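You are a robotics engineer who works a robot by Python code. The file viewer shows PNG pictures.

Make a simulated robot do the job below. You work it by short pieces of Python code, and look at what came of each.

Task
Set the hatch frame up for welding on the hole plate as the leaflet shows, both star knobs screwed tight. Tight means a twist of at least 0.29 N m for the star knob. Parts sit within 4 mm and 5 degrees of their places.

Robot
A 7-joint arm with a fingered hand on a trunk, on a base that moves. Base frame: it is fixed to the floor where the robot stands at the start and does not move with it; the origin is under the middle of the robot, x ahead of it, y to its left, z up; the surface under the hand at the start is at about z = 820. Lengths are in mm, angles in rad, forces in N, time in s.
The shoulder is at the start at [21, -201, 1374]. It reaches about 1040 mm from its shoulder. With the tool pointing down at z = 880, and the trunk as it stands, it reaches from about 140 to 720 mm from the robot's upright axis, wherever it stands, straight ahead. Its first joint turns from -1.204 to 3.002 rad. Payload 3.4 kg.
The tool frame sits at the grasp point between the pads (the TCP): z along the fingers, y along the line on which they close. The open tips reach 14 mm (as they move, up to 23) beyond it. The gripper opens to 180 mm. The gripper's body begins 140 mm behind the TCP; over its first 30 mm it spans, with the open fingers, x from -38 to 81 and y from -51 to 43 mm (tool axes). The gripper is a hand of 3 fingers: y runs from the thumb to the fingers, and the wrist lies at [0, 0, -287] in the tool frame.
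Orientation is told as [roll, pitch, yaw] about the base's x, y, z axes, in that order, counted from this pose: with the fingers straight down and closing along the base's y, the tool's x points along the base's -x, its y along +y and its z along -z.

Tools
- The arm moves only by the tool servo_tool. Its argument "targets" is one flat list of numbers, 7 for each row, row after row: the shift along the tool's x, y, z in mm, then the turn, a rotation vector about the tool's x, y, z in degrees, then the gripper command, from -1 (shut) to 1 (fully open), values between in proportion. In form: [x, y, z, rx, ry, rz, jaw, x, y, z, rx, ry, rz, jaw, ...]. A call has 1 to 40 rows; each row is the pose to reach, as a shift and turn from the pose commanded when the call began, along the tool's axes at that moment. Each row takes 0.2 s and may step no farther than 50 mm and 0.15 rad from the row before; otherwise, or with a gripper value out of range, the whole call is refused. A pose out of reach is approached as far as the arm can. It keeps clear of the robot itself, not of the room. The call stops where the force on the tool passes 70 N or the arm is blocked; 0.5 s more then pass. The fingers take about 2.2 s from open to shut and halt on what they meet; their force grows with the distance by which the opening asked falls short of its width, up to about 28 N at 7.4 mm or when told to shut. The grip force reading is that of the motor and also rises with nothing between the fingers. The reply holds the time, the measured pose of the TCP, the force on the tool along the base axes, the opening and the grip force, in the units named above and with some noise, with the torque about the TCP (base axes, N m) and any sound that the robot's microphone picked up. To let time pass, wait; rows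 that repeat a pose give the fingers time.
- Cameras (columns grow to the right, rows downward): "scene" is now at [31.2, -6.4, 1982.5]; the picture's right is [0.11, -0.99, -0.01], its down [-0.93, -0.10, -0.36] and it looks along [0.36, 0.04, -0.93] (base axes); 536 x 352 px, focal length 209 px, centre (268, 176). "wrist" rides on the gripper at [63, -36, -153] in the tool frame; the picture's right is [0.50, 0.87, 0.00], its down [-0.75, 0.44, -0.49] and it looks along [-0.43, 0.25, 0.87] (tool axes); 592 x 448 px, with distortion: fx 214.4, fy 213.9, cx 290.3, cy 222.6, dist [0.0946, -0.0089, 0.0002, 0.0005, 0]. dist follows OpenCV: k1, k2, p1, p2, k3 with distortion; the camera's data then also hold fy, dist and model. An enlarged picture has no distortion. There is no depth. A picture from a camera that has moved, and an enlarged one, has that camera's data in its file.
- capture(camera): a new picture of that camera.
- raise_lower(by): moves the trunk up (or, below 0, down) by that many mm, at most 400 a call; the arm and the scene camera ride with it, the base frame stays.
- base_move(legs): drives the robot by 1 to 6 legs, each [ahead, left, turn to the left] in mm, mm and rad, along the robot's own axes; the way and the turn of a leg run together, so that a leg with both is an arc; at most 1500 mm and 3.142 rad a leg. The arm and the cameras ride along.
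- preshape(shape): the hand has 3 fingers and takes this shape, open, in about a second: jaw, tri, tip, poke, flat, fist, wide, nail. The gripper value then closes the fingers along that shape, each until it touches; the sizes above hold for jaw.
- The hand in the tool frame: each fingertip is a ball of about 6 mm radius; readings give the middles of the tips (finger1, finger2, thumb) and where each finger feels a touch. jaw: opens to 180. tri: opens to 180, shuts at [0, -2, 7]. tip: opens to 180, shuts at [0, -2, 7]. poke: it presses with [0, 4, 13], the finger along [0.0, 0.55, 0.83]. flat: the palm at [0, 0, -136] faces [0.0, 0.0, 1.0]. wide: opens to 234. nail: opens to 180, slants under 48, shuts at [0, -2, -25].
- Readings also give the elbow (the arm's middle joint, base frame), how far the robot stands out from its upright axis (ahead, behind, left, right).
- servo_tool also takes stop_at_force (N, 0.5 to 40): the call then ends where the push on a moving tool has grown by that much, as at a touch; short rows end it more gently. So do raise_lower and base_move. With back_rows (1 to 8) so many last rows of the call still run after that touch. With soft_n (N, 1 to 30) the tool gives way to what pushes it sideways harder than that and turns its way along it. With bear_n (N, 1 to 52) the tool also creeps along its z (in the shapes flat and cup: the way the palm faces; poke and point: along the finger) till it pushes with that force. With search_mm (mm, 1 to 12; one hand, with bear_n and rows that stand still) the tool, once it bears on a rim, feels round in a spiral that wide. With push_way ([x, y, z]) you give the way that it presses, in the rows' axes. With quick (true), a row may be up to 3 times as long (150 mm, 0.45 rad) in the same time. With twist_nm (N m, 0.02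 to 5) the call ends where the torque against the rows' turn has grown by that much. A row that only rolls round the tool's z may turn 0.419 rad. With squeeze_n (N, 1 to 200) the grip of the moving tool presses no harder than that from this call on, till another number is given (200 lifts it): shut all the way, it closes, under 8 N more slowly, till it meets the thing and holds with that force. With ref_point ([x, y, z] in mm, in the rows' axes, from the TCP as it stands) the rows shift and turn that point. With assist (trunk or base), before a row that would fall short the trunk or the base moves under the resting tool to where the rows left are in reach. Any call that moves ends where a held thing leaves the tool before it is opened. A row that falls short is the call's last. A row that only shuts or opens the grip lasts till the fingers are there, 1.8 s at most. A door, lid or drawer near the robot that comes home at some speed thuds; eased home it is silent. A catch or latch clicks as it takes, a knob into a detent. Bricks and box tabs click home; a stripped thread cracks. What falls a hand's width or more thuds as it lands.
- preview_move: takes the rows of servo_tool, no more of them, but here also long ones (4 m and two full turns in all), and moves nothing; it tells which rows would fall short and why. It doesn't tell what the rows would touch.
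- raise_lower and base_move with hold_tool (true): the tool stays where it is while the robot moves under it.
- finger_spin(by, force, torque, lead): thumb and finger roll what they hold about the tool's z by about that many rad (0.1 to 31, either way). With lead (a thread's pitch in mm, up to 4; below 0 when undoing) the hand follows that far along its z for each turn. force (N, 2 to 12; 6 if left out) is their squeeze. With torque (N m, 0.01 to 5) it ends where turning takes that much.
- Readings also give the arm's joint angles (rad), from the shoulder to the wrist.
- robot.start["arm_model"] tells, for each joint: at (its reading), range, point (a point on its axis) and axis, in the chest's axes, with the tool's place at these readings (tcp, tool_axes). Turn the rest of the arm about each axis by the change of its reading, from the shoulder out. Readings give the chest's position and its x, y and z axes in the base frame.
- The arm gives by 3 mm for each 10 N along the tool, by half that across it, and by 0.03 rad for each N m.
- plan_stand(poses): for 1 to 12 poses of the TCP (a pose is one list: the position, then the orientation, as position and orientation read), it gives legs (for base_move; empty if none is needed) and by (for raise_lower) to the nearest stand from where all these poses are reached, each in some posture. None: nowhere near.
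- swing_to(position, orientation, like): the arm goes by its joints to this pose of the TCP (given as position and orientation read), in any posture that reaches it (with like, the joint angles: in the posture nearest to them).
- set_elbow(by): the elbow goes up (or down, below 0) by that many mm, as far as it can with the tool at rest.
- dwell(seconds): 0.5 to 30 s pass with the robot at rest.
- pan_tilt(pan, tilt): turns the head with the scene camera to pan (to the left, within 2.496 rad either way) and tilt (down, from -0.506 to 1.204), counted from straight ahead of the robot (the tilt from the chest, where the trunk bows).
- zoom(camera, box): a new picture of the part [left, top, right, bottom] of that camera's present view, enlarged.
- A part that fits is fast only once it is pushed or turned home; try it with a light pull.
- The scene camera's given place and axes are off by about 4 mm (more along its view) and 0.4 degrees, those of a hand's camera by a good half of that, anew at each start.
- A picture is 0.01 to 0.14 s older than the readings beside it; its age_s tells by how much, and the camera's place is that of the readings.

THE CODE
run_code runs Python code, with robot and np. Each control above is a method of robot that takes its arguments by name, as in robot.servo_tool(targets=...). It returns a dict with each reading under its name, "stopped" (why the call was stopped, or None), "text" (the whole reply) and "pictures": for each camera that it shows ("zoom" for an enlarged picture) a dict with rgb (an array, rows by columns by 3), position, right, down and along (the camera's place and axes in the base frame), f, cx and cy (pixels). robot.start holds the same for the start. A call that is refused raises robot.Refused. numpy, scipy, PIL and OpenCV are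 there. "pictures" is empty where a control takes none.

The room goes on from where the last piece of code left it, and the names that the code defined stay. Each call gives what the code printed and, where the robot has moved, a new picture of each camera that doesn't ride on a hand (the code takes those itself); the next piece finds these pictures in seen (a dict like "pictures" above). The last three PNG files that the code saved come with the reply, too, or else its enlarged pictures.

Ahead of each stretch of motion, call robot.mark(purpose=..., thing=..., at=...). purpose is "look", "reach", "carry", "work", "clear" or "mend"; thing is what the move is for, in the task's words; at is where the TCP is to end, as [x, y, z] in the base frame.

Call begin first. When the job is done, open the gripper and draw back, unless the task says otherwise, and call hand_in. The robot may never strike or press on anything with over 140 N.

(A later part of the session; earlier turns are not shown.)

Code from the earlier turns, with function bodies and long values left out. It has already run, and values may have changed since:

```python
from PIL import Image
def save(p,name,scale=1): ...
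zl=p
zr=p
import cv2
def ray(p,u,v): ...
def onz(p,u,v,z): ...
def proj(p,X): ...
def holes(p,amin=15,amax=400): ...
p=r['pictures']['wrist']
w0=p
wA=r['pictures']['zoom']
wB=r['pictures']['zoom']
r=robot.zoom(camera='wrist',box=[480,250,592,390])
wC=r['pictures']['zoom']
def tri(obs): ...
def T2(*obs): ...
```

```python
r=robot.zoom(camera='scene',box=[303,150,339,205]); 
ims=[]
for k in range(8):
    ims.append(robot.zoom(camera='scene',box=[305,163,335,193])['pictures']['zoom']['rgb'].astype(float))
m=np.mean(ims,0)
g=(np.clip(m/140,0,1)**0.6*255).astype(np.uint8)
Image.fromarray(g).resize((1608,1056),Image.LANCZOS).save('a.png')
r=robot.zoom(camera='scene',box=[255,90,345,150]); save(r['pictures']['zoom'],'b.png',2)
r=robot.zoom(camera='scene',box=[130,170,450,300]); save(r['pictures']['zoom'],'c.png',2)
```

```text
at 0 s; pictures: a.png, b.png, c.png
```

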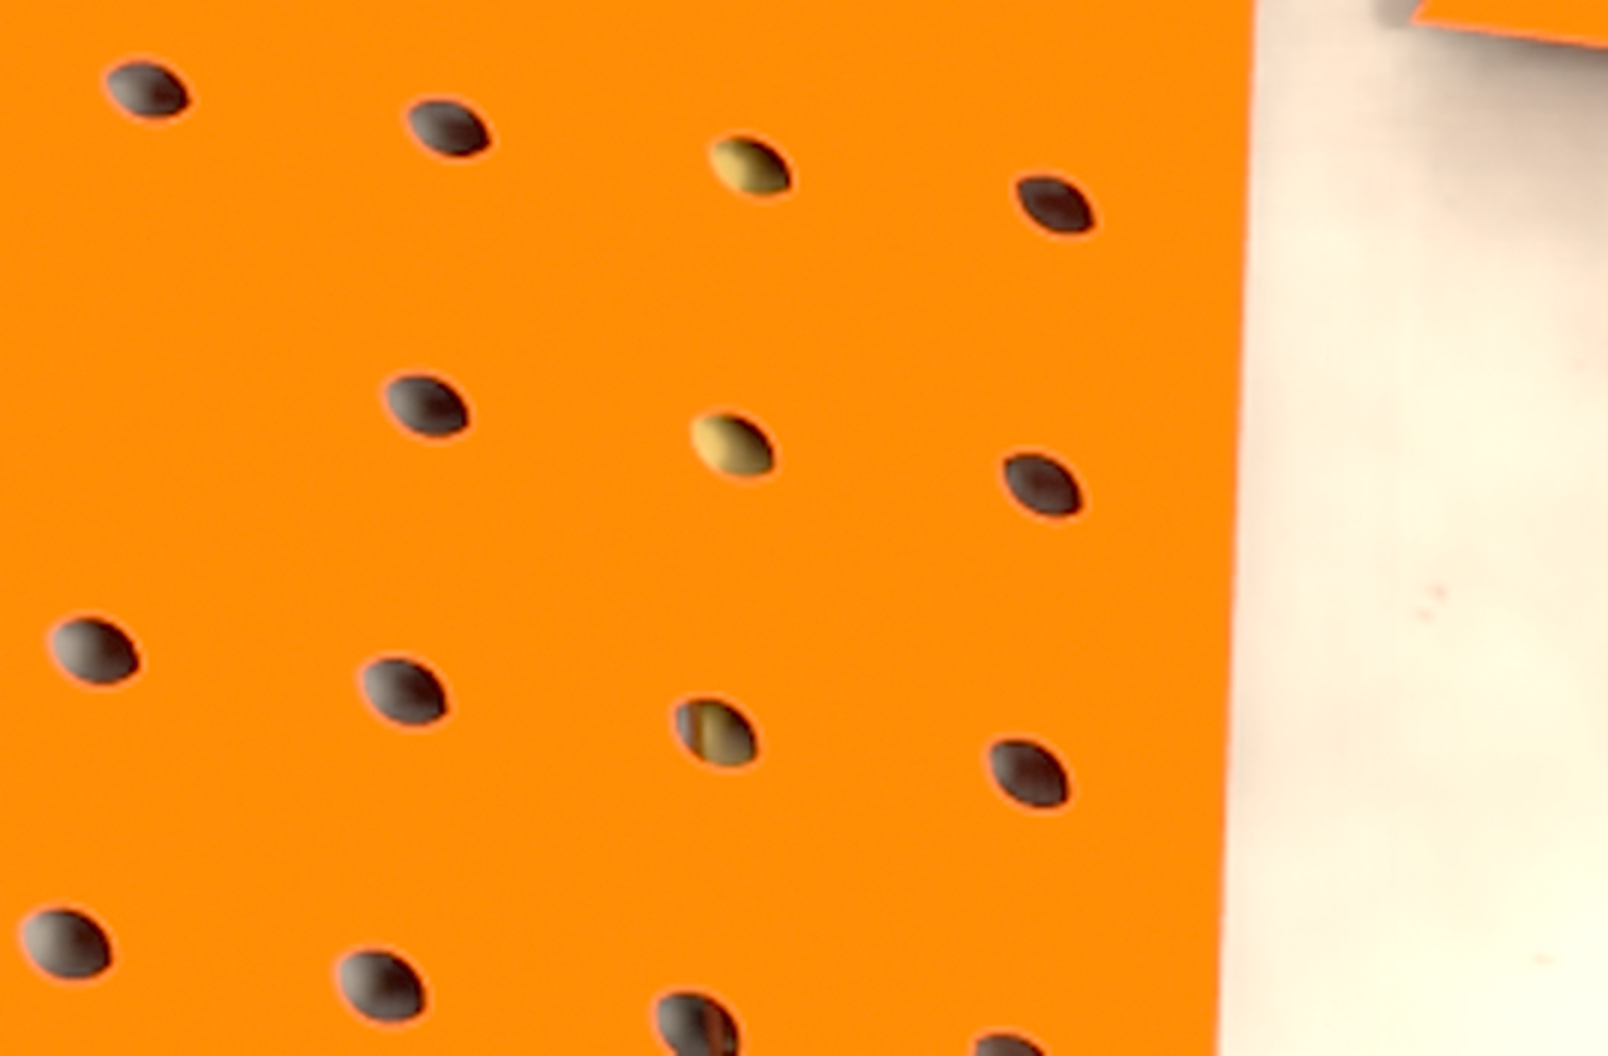

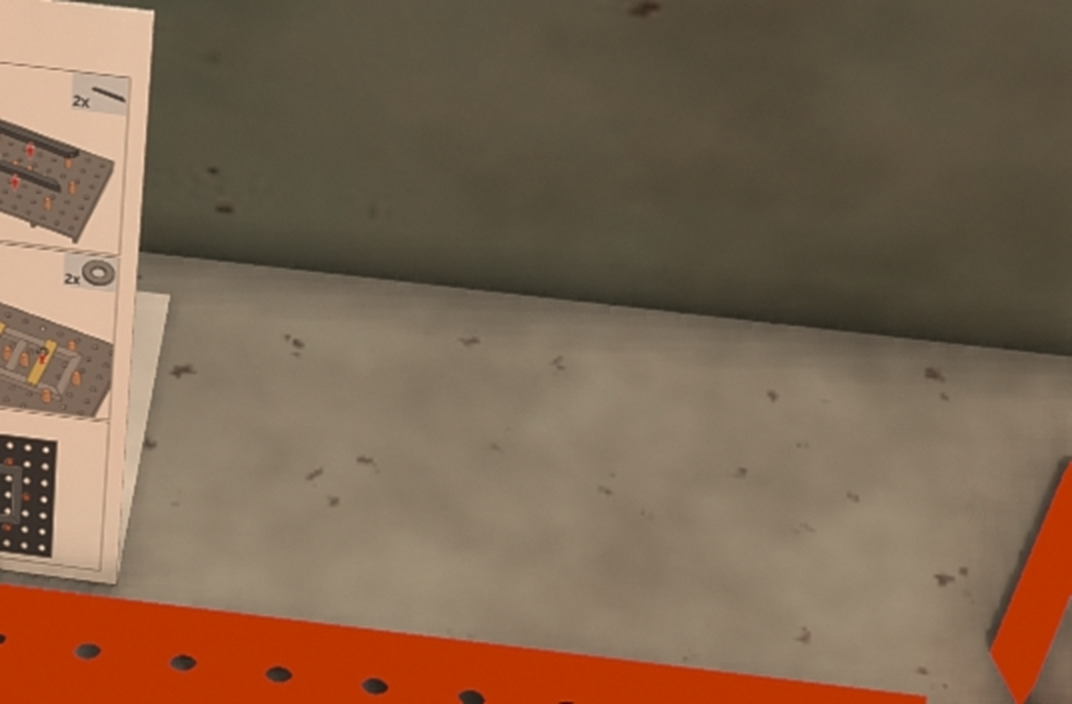

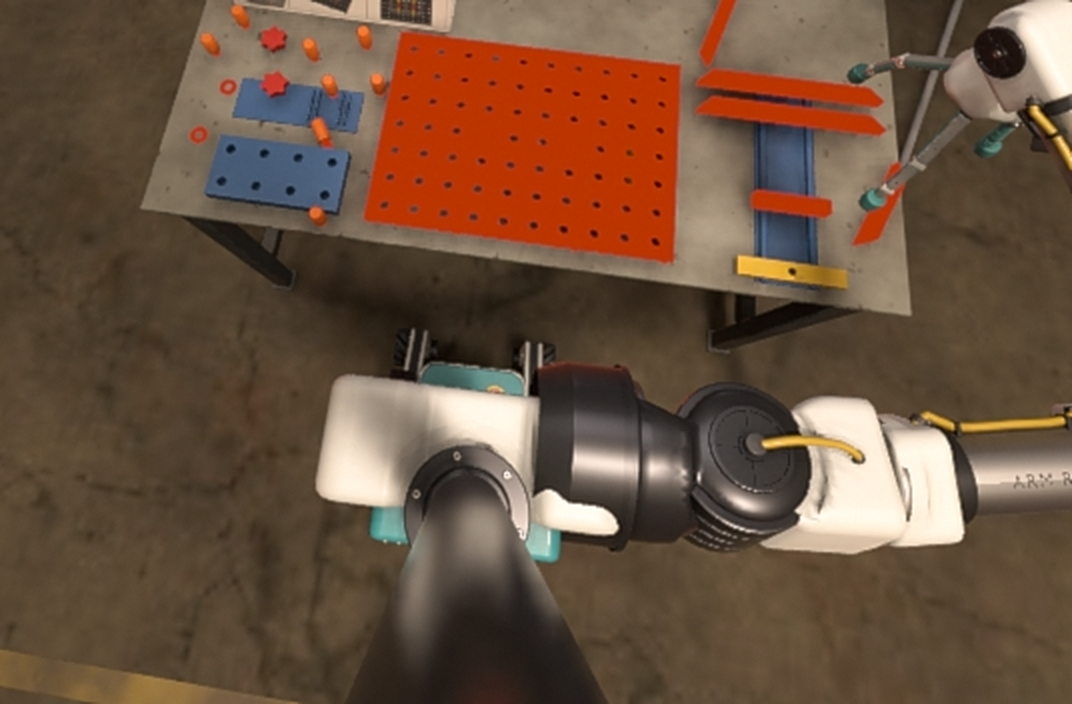

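```python
r=robot.zoom(camera='wrist',box=[295,135,425,275]); save(r['pictures']['zoom'],'a.png',2)
print(r.keys())
r=robot.capture(camera='wrist'); print(r.keys()); print(r['text'])
np.set_printoptions(precision=4,suppress=True,linewidth=160)
for k in range(5):
    r=robot.capture(camera='wrist'); p=r['pictures']['wrist']; print(p['position'],p['along'],p['right'], r.get('position'), r.get('orientation'))
poses=[[693,485,875,0,0,0],[630,526,875,0,0,0],[328,272,875,0,0,0],[596,-193,890,0,0,0],[494,-239,890,0,0,0],[396,-185,890,0,0,0],[693,485,980,0,0,0]]
r=robot.plan_stand(poses=poses); print(r)
r=robot.zoom(camera='wrist',box=[385,105,475,175]); save(r['pictures']['zoom'],'b.png',2)
r=robot.zoom(camera='scene',box=[385,140,440,195]); save(r['pictures']['zoom'],'c.png',2)
```

```text
dict_keys(['stopped', 'text', '3.25 times; it has an f, cx and cy of its own', 'pictures'])
dict_keys(['stopped', 'text', 'taken', 'pictures'])
taken
[ 365.  -553.2 1305.2] [ 0.4253  0.2479 -0.8704] [-0.5003  0.8659  0.002 ] None None
[ 365.  -553.2 1305.2] [ 0.4253  0.2479 -0.8704] [-0.5003  0.8659  0.002 ] None None
[ 365.  -553.2 1305.2] [ 0.4253  0.2479 -0.8704] [-0.5003  0.8659  0.002 ] None None
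[ 365.  -553.2 1305.2] [ 0.4253  0.2479 -0.8704] [-0.5003  0.8659  0.002 ] None None
[ 365.  -553.2 1305.2] [ 0.4253  0.2479 -0.8704] [-0.5003  0.8659  0.002 ] None None
{'stopped': None, 'text': 'legs: [[150.0, 225.0, 0.0], [0.0, 0.0, 0.524]]\nby: -100.0', 'legs': [[150.0, 225.0, 0.0], [0.0, 0.0, 0.524]], 'by': -100.0, 'pictures': {}}
at 0 s; pictures: scene, a.png, b.png, c.png
```

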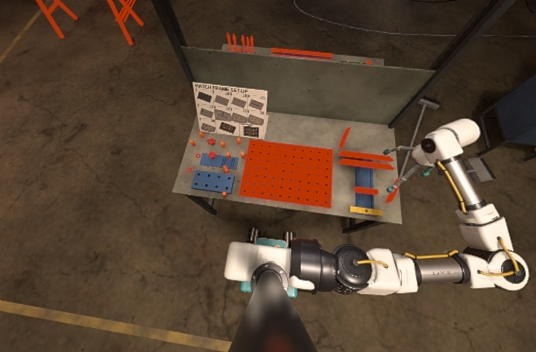

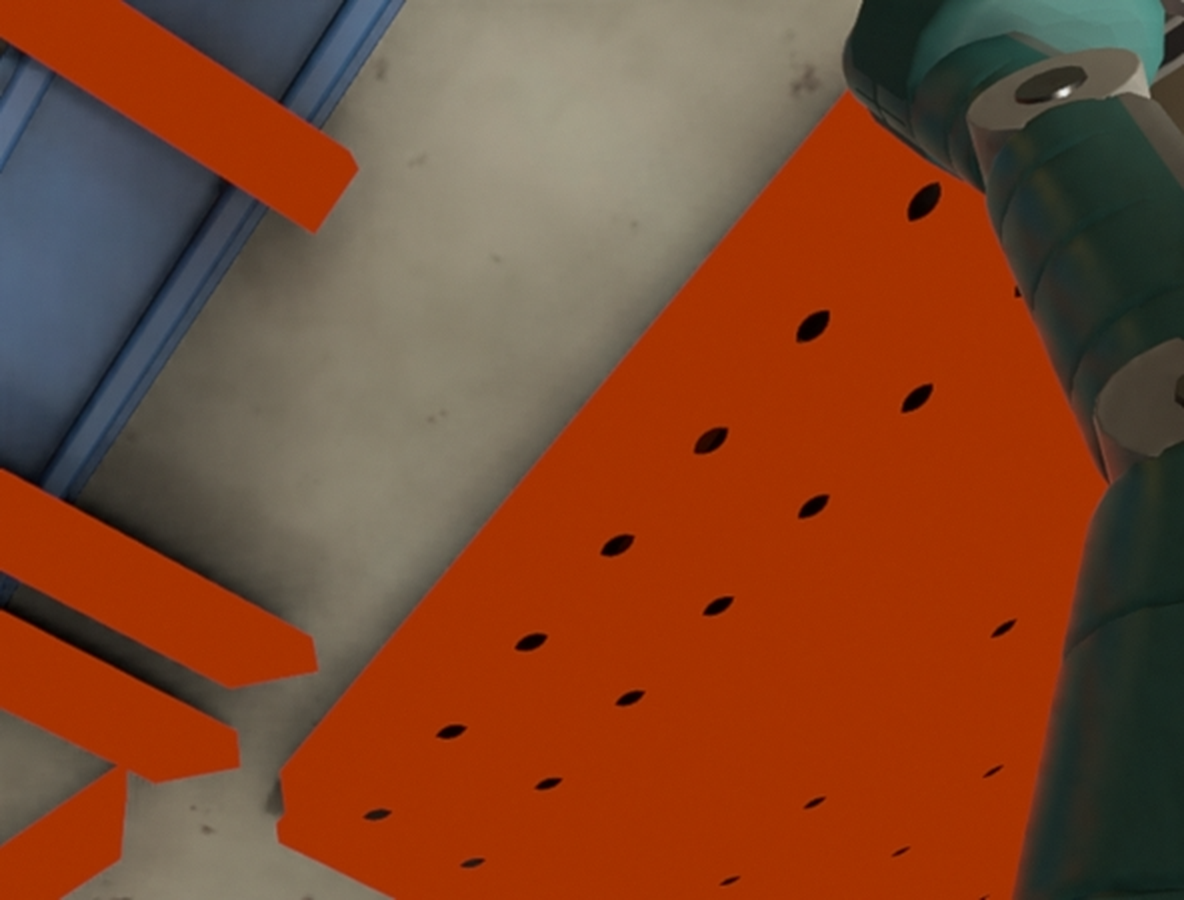

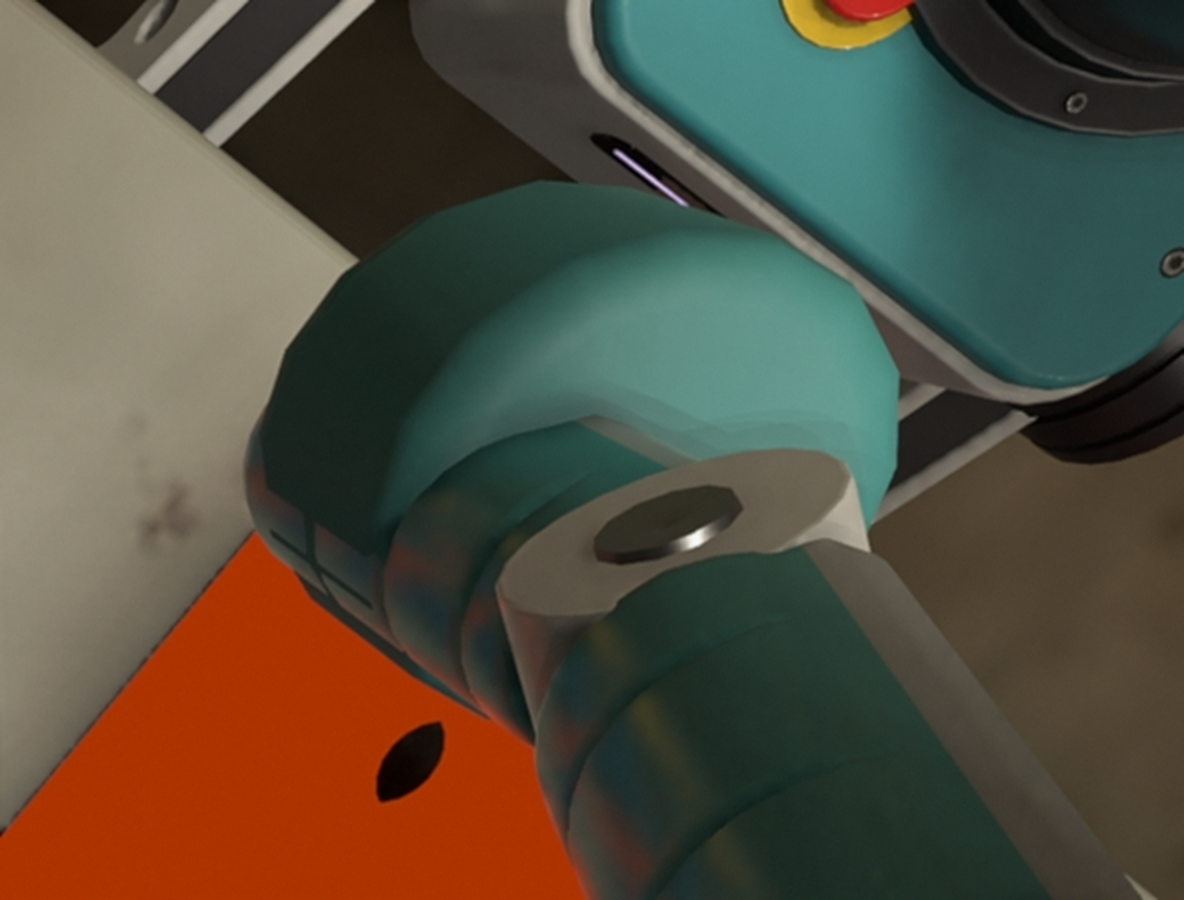

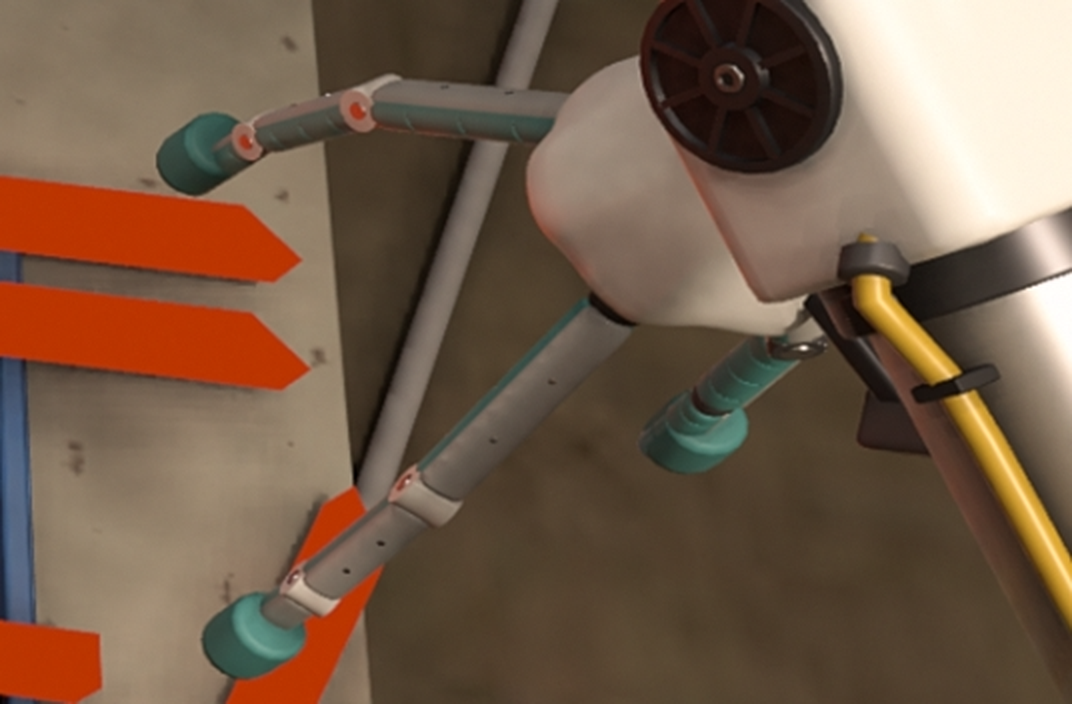

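```python
from scipy.spatial.transform import Rotation as Rot
R0=np.diag([-1.,1,-1])
def Rof(o): return Rot.from_euler('xyz',o).as_matrix()@R0
def rpy(R): return Rot.from_matrix(R@R0).as_euler('xyz')
def pose(r): return np.array(r['position'],float),Rof(r['orientation'])
def sphere(c,rad,n=60):
    rng=np.random.default_rng(0); v=rng.normal(size=(600,3)); v/=np.linalg.norm(v,axis=1)[:,None]; return c+rad*v
def draw_hull(img,p,pts,sc=2,col=(255,255,0)):
    uv=(proj(p,pts)*sc).astype(np.float32); h=cv2.convexHull(uv)
    cv2.polylines(img,[np.round((h-0.5)*16).astype(np.int32)],True,col,1,cv2.LINE_AA,4)
def big(p,sc=2): return np.array(Image.fromarray(p['rgb']).resize((p['rgb'].shape[1]*sc,p['rgb'].shape[0]*sc),Image.LANCZOS))
P0,Rr=pose(robot.start)
tips=np.array(robot.start['fingertips'])@Rr.T+P0
for nm,cam,box in (('a.png','scene',[385,140,440,195]),('b.png','wrist',[385,105,475,175]),('c.png','wrist',[245,265,335,335])):
    p=robot.zoom(camera=cam,box=box)['pictures']['zoom']; im=big(p)
    for t in tips: 
        if (t-p['position'])@p['along']>0: draw_hull(im,p,sphere(t,6.5))
    Image.fromarray(im).save(nm)
```

```text
at 0 s; pictures: a.png, b.png, c.png
```

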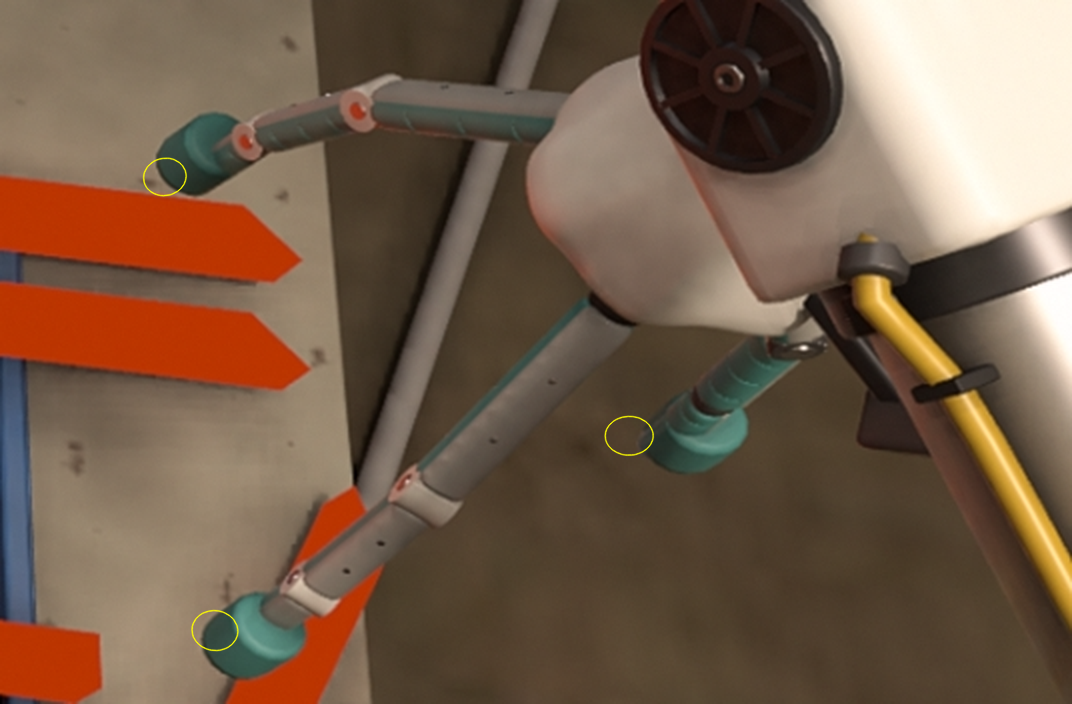

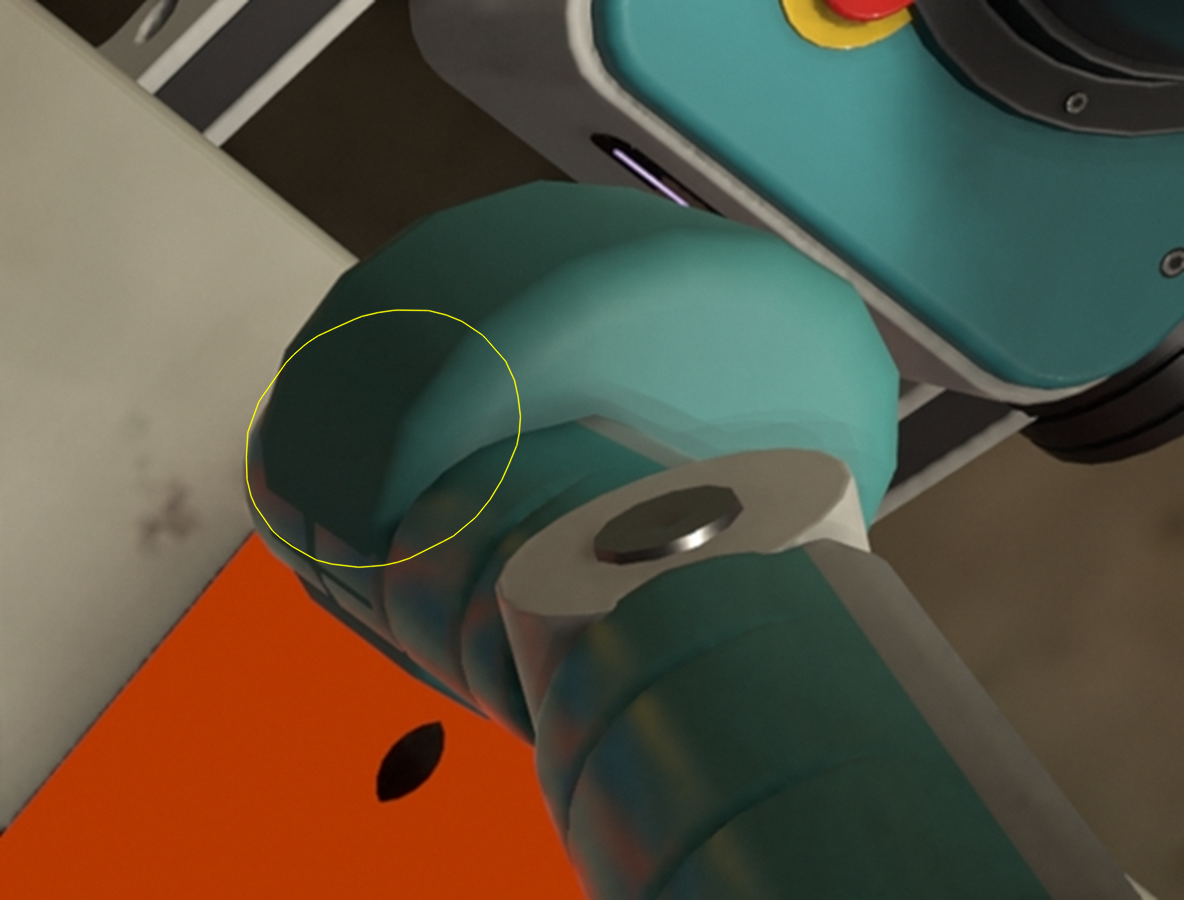

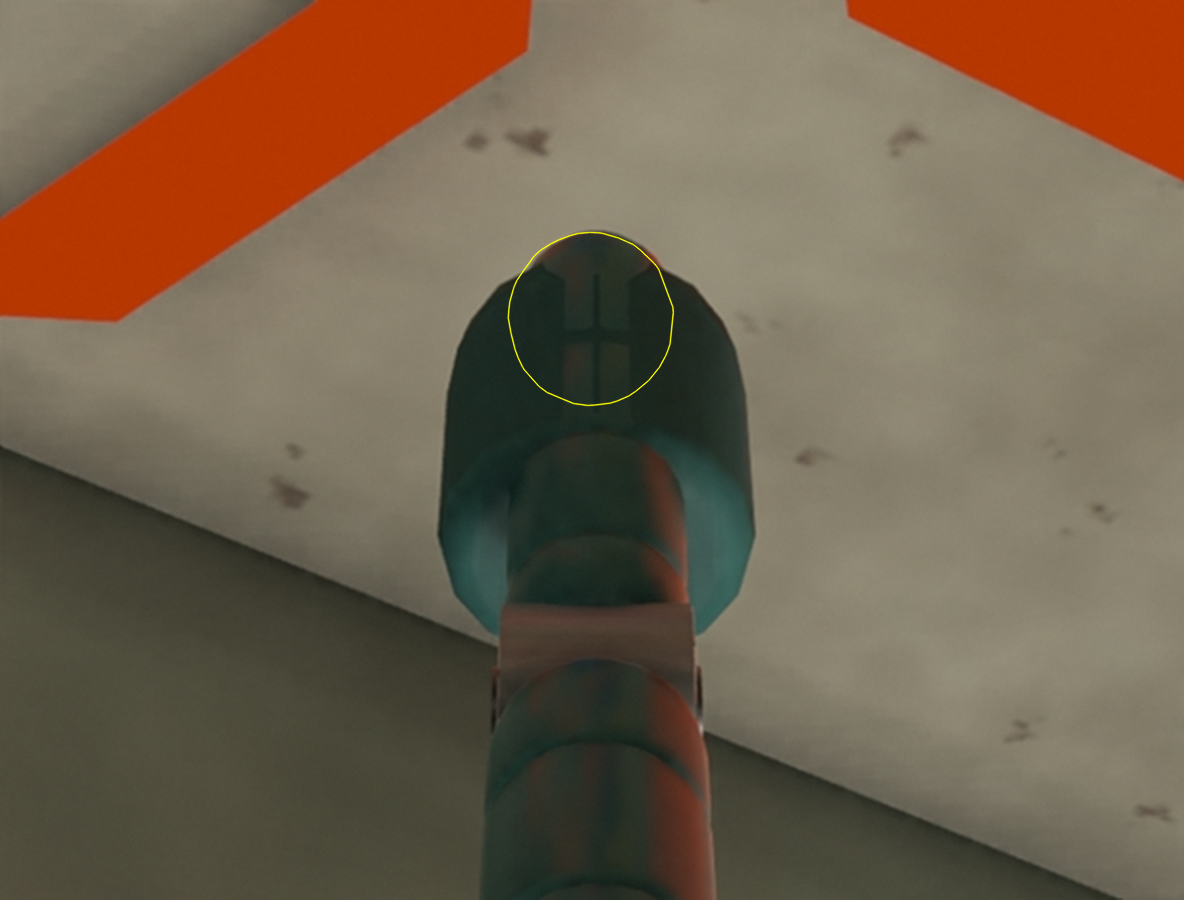

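```python
LOG=[]; ST={'r':robot.start}
def upd(r,show=True):
    if 'position' in r: ST['r']=r
    LOG.append(r['text'])
    if show: brief(r)
    return r
def brief(r):
    f=lambda k,n=1: np.round(np.array(r[k],float),n).tolist() if k in r else None
    print('t',r.get('t'),'stop',r['stopped'],'pos',f('position'),'ori',f('orientation',3),'F',f('contact_force'),'M',f('wrist_torque',2),'open',r.get('opening'),'gf',r.get('gripper_force'))
    extra=[l for l in r['text'].split('\n') if l.split(':')[0] not in ('t','position','orientation','contact_force','wrist_torque','opening','gripper_force','shape','elbow','trunk travel left (down, up)','robot x, y, heading','stands out','chest position','chest axes','head pan, tilt')]
    print('   ',' | '.join(extra))
def cur(): return pose(ST['r'])
# keep the start views for calibration
VIEWS=[]
def Z(cam,box,name=None,sc=2):
    p=robot.zoom(camera=cam,box=[float(b) for b in box])['pictures']['zoom']; p['cam']=cam; p['tool']=cur()
    if name: save(p,name,sc)
    return p
S0=[Z('scene',[236,140,296,205]),Z('scene',[280,140,340,212]),Z('scene',[183,128,253,200]),Z('scene',[330,122,405,175]),Z('scene',[335,170,410,222])]
W0=[Z('wrist',[295,135,425,275]),wA,wB,wC]
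for p in W0+[w0]: p['cam']='wrist'; p['tool']=cur()
robot.mark(purpose='reach',thing='stop pins',at=[622,-36,1152])
r=upd(robot.base_move(legs=[[109,318.5,0.3]])); print(r['text'])
```

```text
t 2.9 stop None pos [621.7, -25.7, 1152.4] ori [0.0, 0.001, 0.315] F [-0.3, 0.2, -0.8] M [-0.04, 0.02, 0.01] open 179.9 gf 0.0
    fingertips: [[83.3, 47.7, 7.2], [-83.2, 48.1, 7.3], [-0.1, -96.5, 6.7]] | joint angles: [1.283, 1.515, -1.079, 2.002, 1.635, -1.765, -1.084]
t: 2.9
position: [621.7, -25.7, 1152.4]
orientation: [0.0, 0.001, 0.315]
contact_force: [-0.3, 0.2, -0.8]
wrist_torque: [-0.04, 0.02, 0.01]
opening: 179.9
gripper_force: 0.0
shape: jaw
fingertips: [[83.3, 47.7, 7.2], [-83.2, 48.1, 7.3], [-0.1, -96.5, 6.7]]
joint angles: [1.283, 1.515, -1.079, 2.002, 1.635, -1.765, -1.084]
elbow: [306.0, -199.7, 1373.1]
trunk travel left (down, up): [-480.0, 63.0]
robot x, y, heading: [57.4, 334.2, 0.317]
stands out: [521.0, 263.0, 258.0, 663.0]
chest position: [61.1, 326.7, 1373.6]
chest axes: [[0.9512, 0.3087, -0.0038], [-0.3087, 0.9512, 0.0061], [0.0055, -0.0046, 1.0]]
head pan, tilt: [0.105, 1.201]
at 3 s; pictures: scene, 045_zoom.png, 046_zoom.png, 047_zoom.png
```

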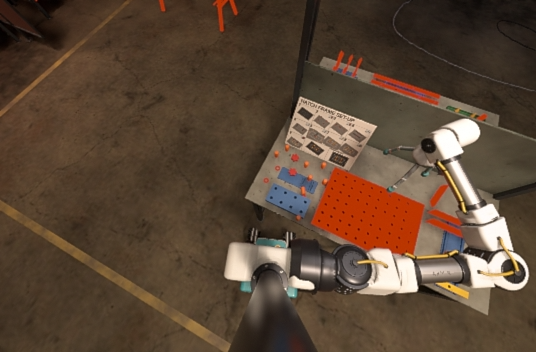

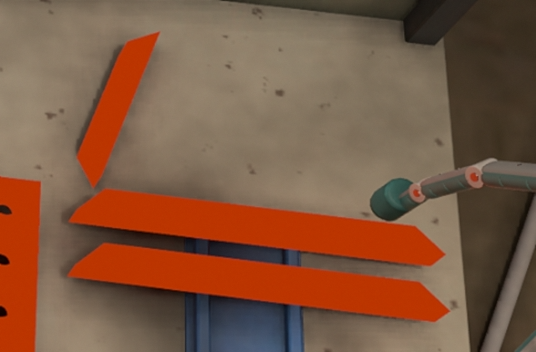

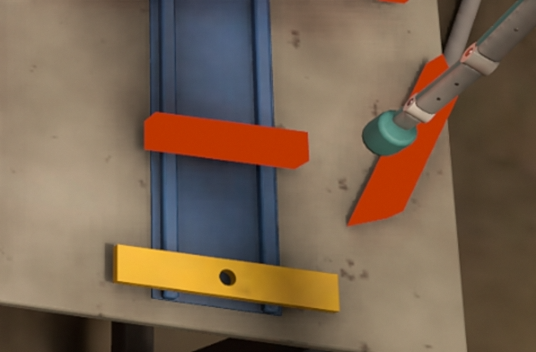

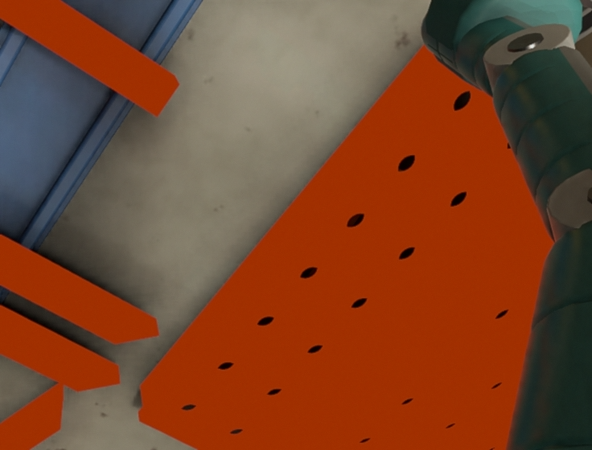

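```python
def W(name=None,sc=2):
    p=robot.capture(camera='wrist')['pictures']['wrist']; p['cam']='wrist'; p['tool']=cur()
    if name: save(p,name,sc)
    return p
w1=W('a.png')
S1=[Z('scene',[305,160,375,235]),Z('scene',[355,180,425,258]),Z('scene',[255,140,335,222],'b.png')]
Z('scene',[285,92,380,172],'c.png');
```

```text
at 3 s; pictures: a.png, b.png, c.png
```

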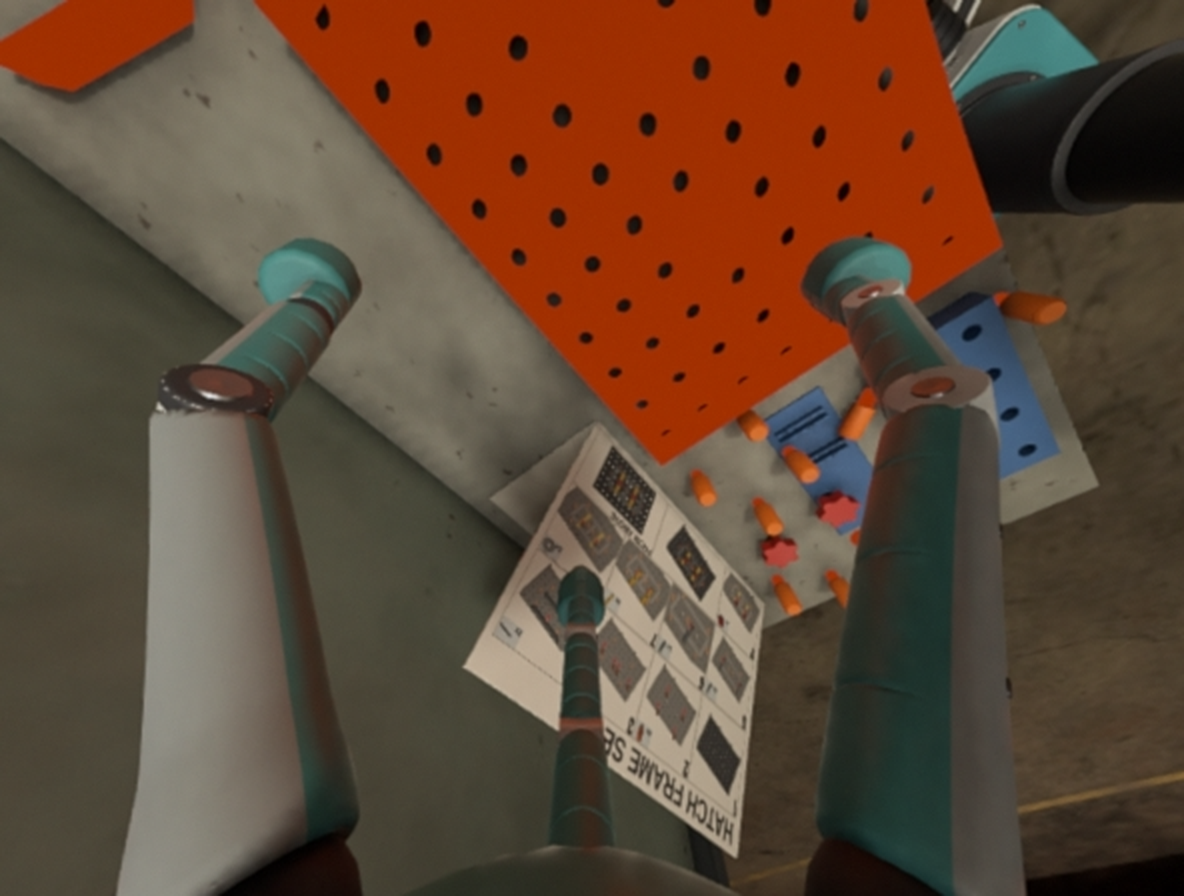

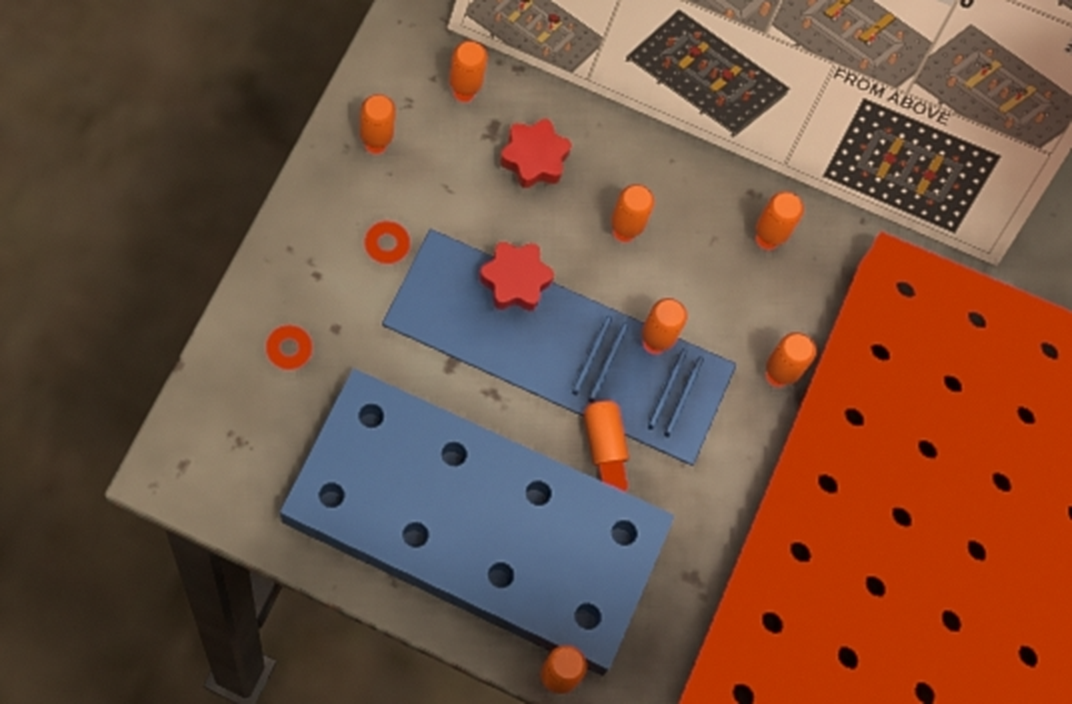

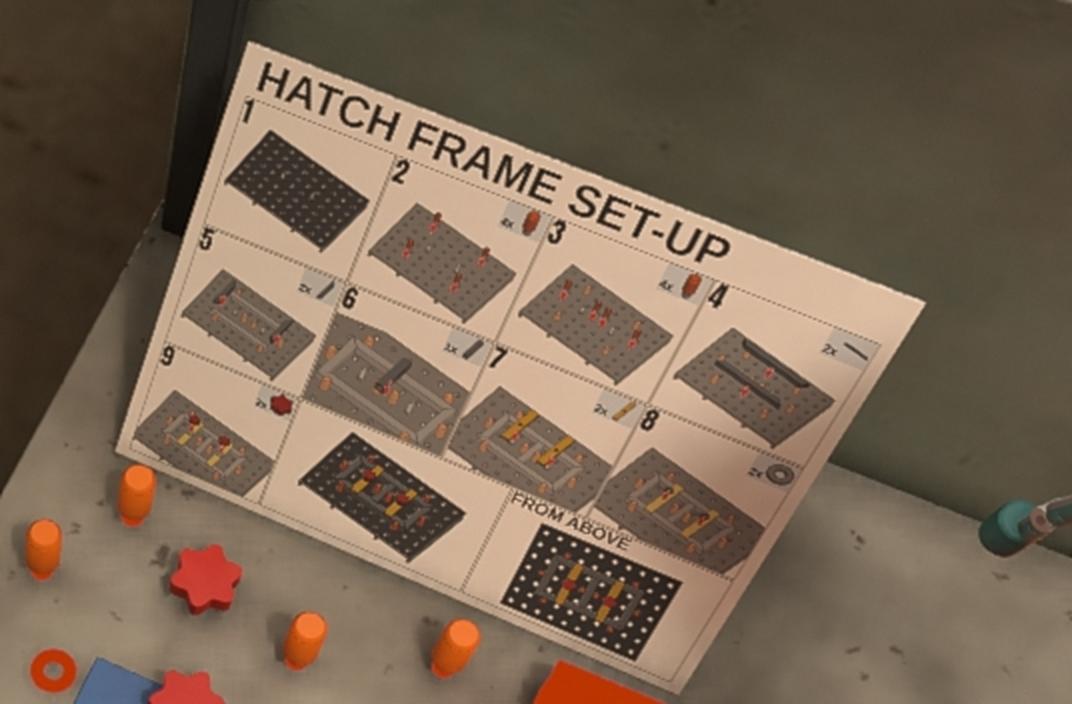

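```python
from scipy.optimize import least_squares
W1=[Z('wrist',[120,0,280,120]),Z('wrist',[250,0,410,120]),Z('wrist',[370,0,510,130]),Z('wrist',[240,105,400,235])]
PL=np.array([501.,-64.,858.,-0.0377])   # centre x,y, mid-thickness z, yaw
def holeXY(i,j,PLx=None):
    q=PL if PLx is None else PLx
    u=(4-np.asarray(i))*50.; v=(5.5-np.asarray(j))*50.
    c,s=np.cos(q[3]),np.sin(q[3])
    return np.stack([q[0]+c*u-s*v,q[1]+s*u+c*v,q[2]+0*u],-1)
CAL={'scene':np.zeros(6),'wrist':np.zeros(6)}
def campose(p,c=None,extra=None):
    c=CAL[p['cam']] if c is None else c
    if extra is not None: c=c+extra
    Rc=np.stack([p['right'],p['down'],p['along']],1); U,_,Vt=np.linalg.svd(Rc); Rc=U@Vt
    return np.array(p['position'])+Rc@c[:3], Rc@Rot.from_rotvec(c[3:]).as_matrix()
def cproj(p,X,c=None,extra=None):
    o,Rc=campose(p,c,extra); Y=(np.asarray(X,float)-o)@Rc
    x=Y[...,0]/Y[...,2]; y=Y[...,1]/Y[...,2]
    if 'dist' in p:
        k1,k2,p1,p2,k3=p['dist']; r2=x*x+y*y; f=1+k1*r2+k2*r2*r2
        x,y=x*f+2*p1*x*y+p2*(r2+2*x*x), y*f+p1*(r2+2*y*y)+2*p2*x*y
    return np.stack([p['cx']+p['f']*x,p['cy']+p.get('fy',p['f'])*y],-1)
def cray(p,u,v):
    o,Rc=campose(p)
    if 'dist' in p:
        K=np.array([[p['f'],0,p['cx']],[0,p['fy'],p['cy']],[0,0,1]])
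        x,y=cv2.undistortPointsIter(np.array([[[u,v]]],float),K,np.array(p['dist']),None,None,(3,50,1e-9)).ravel() if hasattr(cv2,'undistortPointsIter') else cv2.undistortPoints(np.array([[[u,v]]],float),K,np.array(p['dist'])).ravel()
    else: x,y=(u-p['cx'])/p['f'],(v-p['cy'])/p['f']
    d=Rc@np.array([x,y,1.]); return o,d/np.linalg.norm(d)
def conz(p,u,v,z,sc=2):
    o,d=cray(p,u/sc,v/sc); return o+d*(z-o[2])/d[2]
def ctri(*obs,sc=2):
    A=np.zeros((3,3));b=np.zeros(3); rs=[cray(p,u/sc,v/sc) for p,u,v in obs]
    for o,d in rs:
        M=np.eye(3)-np.outer(d,d); A+=M; b+=M@o
    X=np.linalg.solve(A,b); return X,np.array([np.linalg.norm(np.cross(X-o,d)) for o,d in rs])
def holes(p,amin=12,amax=6000):
    im=p['rgb'].astype(float); red=im[...,0]-im[...,1]
    m=(red>70).astype(np.uint8)
    n,lab,st,ce=cv2.connectedComponentsWithStats(1-m); out=[]
    for i in range(1,n):
        if amin<st[i,4]<amax:
            x,y,w,h=st[i,:4]
            if x<4 or y<4 or x+w>im.shape[1]-4 or y+h>im.shape[0]-4: continue
            sub=red[y-3:y+h+3,x-3:x+w+3]; bd=np.r_[sub[0],sub[-1],sub[:,0],sub[:,-1]]
            bg=np.median(bd)
            if np.abs(bd-bg).max()>22: continue
            if im[y:y+h,x:x+w,1][lab[y:y+h,x:x+w]==i].max()>95: continue
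            wt=np.clip((bg-sub-12)/(bg-40),0,1)
            yy,xx=np.mgrid[y-3:y+h+3,x-3:x+w+3]
            out.append([(wt*xx).sum()/wt.sum()+.5,(wt*yy).sum()/wt.sum()+.5,wt.sum()])
    return np.array(out).reshape(-1,3)
II,JJ=[a.ravel() for a in np.mgrid[1:8,1:11]]
def match(p,tol=18):
    H=holes(p); G=holeXY(II,JJ); out=[]
    for u,v,a in H:
        X=conz(p,u,v,PL[2],1); d=np.linalg.norm(G-X,axis=1); k=d.argmin()
        if d[k]<tol and not (II[k]==4 and JJ[k] in (4,7)): out.append([II[k],JJ[k],u,v,a])
    return np.array(out).reshape(-1,5)
GROUPS=[]
def addgroup(ps,tol=18):
    g=[(p,match(p,tol)) for p in ps]; g=[(p,m) for p,m in g if len(m)]
    if g: GROUPS.append(g)
    print('holes',[len(m) for p,m in g])
for g in (S0[:2],S1[:2],[W0[0]],W1): addgroup(g)
def bundle(verbose=True):
    global PL
    n=len(GROUPS)
    def res(x,parts=False):
        q=x[:4]; cal={'scene':x[4:10],'wrist':x[10:16]}; ex=x[16:].reshape(n,6); R=[]
        for g,e in zip(GROUPS,ex):
            rr=[]
            for p,m in g:
                X=holeXY(m[:,0],m[:,1],q); uv=cproj(p,X,cal[p['cam']],e)
                dist=(X-p['position'])@p['along']
                rr.append(((uv-m[:,2:4])*dist[:,None]/p['f']).ravel()/0.25)
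            R.append(np.concatenate(rr))
        if parts: return R
        R.append(cal['scene']/np.array([3,3,6,.005,.005,.005])); R.append(cal['wrist']/np.array([1.5,1.5,2.5,.003,.003,.003]))
        R.append((ex/np.array([.3,.3,.3,.001,.001,.001])).ravel())
        return np.concatenate(R)
    x0=np.r_[PL,CAL['scene'],CAL['wrist'],np.zeros(6*n)]
    s=least_squares(res,x0,loss='soft_l1',f_scale=2,x_scale='jac')
    PL=s.x[:4].copy(); CAL['scene']=s.x[4:10].copy(); CAL['wrist']=s.x[10:16].copy()
    if verbose:
        cov=np.linalg.inv(s.jac.T@s.jac); sd=np.sqrt(np.diag(cov))
        print('PL',PL,sd[:4]); print('scene',CAL['scene'],sd[4:10]); print('wrist',CAL['wrist'],sd[10:16])
        print('rms mm',[round(float(np.sqrt(np.mean(r**2))*.25),2) for r in res(s.x,True)]); print(s.x[16:].reshape(n,6))
    return s
s=bundle()
```

```text
holes [54, 58]
holes [43, 48]
holes [15]
holes [8, 14, 10, 20]
PL [500.361  -56.1183 855.889   -0.0309] [1.2892 1.5899 2.6221 0.0014]
scene [-1.7936 -1.1646  3.1936 -0.0024 -0.0047 -0.0048] [1.2976 1.2671 2.687  0.0009 0.0009 0.0015]
wrist [ 0.0701 -0.4045 -3.5936 -0.0013 -0.0025  0.0004] [1.1868 1.3699 2.8216 0.0012 0.0012 0.0014]
rms mm [0.06, 0.24, 0.08, 0.53]
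[[ 0.091   0.0694  0.028  -0.0002 -0.0004 -0.0001]
 [-0.1089 -0.0811 -0.0203  0.0001  0.0002 -0.    ]
 [ 0.0689 -0.0409  0.3912  0.0008 -0.0002 -0.0002]
 [-0.0661  0.0247 -0.4694 -0.001  -0.0001  0.0002]]
at 3 s; pictures: 056_zoom.png, 057_zoom.png, 058_zoom.png
```

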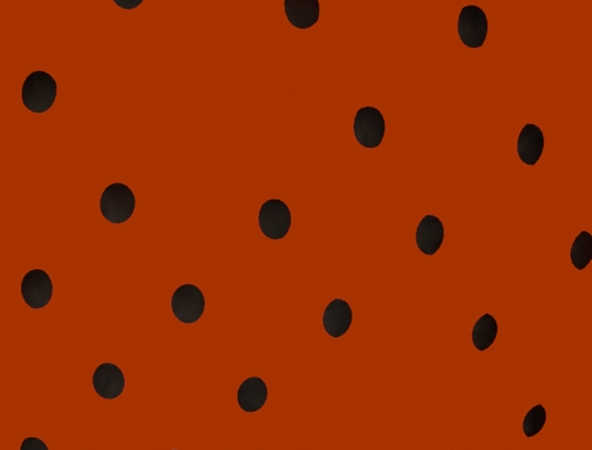

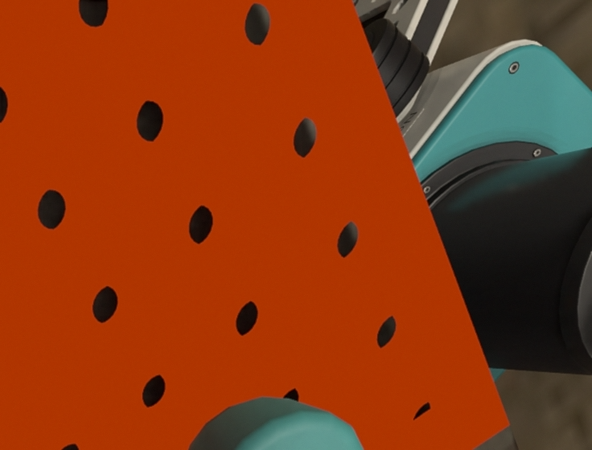

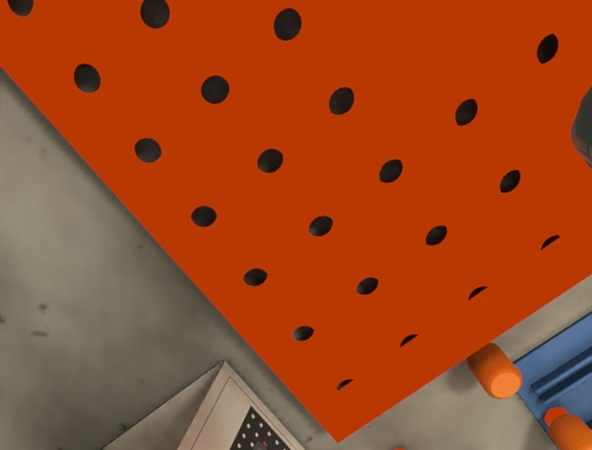

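```python
def clean():
    for g in GROUPS:
        for k,(p,m) in enumerate(g):
            keep=[]
            for row in m:
                X=holeXY(row[0],row[1]); o,_=campose(p); d=X-o; t=d[:2]/abs(d[2])
                # ray continued to the table: does it meet a rib?
                c,s=np.cos(PL[3]),np.sin(PL[3]); tv=-s*t[0]+c*t[1]; v0=(5.5-row[1])*50; v1=v0+tv*36
                lo,hi=min(v0,v1)-6,max(v0,v1)+6
                bad=any(lo<rb+6 and hi>rb-6 for rb in (-245,-82,82,245))
                keep.append(not bad and np.linalg.norm(t)<1.0)
            g[k]=(p,m[np.array(keep,bool)])
        g[:]=[(p,m) for p,m in g if len(m)]
GB=[list(g) for g in GROUPS]
clean(); s=bundle()
# lens areas -> hole diameter and plate thickness
rows=[]
for p,m in GROUPS[3]+GROUPS[2]+GROUPS[0]:
    for i,j,u,v,a in m:
        X=holeXY(i,j); o,_=campose(p); d=X-o; t=np.linalg.norm(d[:2])/abs(d[2])
        J=np.stack([cproj(p,X+[1,0,0])-cproj(p,X),cproj(p,X+[0,1,0])-cproj(p,X)]); rows.append([t,a/abs(np.linalg.det(J))])
rows=np.array(rows)
def lens(x,t): R=x[0]/2; d=np.minimum(x[1]*t,2*R); return 2*R*R*np.arccos(d/2/R)-d/2*np.sqrt(4*R*R-d*d)
nw=sum(len(m) for p,m in GROUPS[3]+GROUPS[2])
print('hole dia, thickness',least_squares(lambda x:lens(x,rows[:nw,0])-rows[:nw,1],[16,10],loss='soft_l1').x)
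save(S1[1],'a.png',2); save(S1[0],'b.png',2); save(W1[2],'c.png',2)
```

```text
PL [500.6302 -55.9003 853.9316  -0.0308] [1.2435 1.5265 2.2022 0.0014]
scene [-1.7374 -0.3902  5.1373 -0.0021 -0.0048 -0.0049] [1.3073 1.2988 2.2589 0.0009 0.0009 0.0015]
wrist [-0.4962 -0.1425 -1.1361  0.0007 -0.0013  0.0003] [1.2126 1.3563 2.327  0.0012 0.0012 0.0014]
rms mm [0.05, 0.05, 0.05, 0.05]
[[ 0.0374  0.0128 -0.0009 -0.0002 -0.0004 -0.0001]
 [-0.0542 -0.0167  0.0127  0.0002  0.0002 -0.0001]
 [ 0.0181 -0.0628  0.121   0.0003 -0.     -0.0005]
 [-0.0377  0.057  -0.1381 -0.0002 -0.0001  0.0005]]
hole dia, thickness [16.1245 13.0366]
at 3 s; pictures: a.png, b.png, c.png
```

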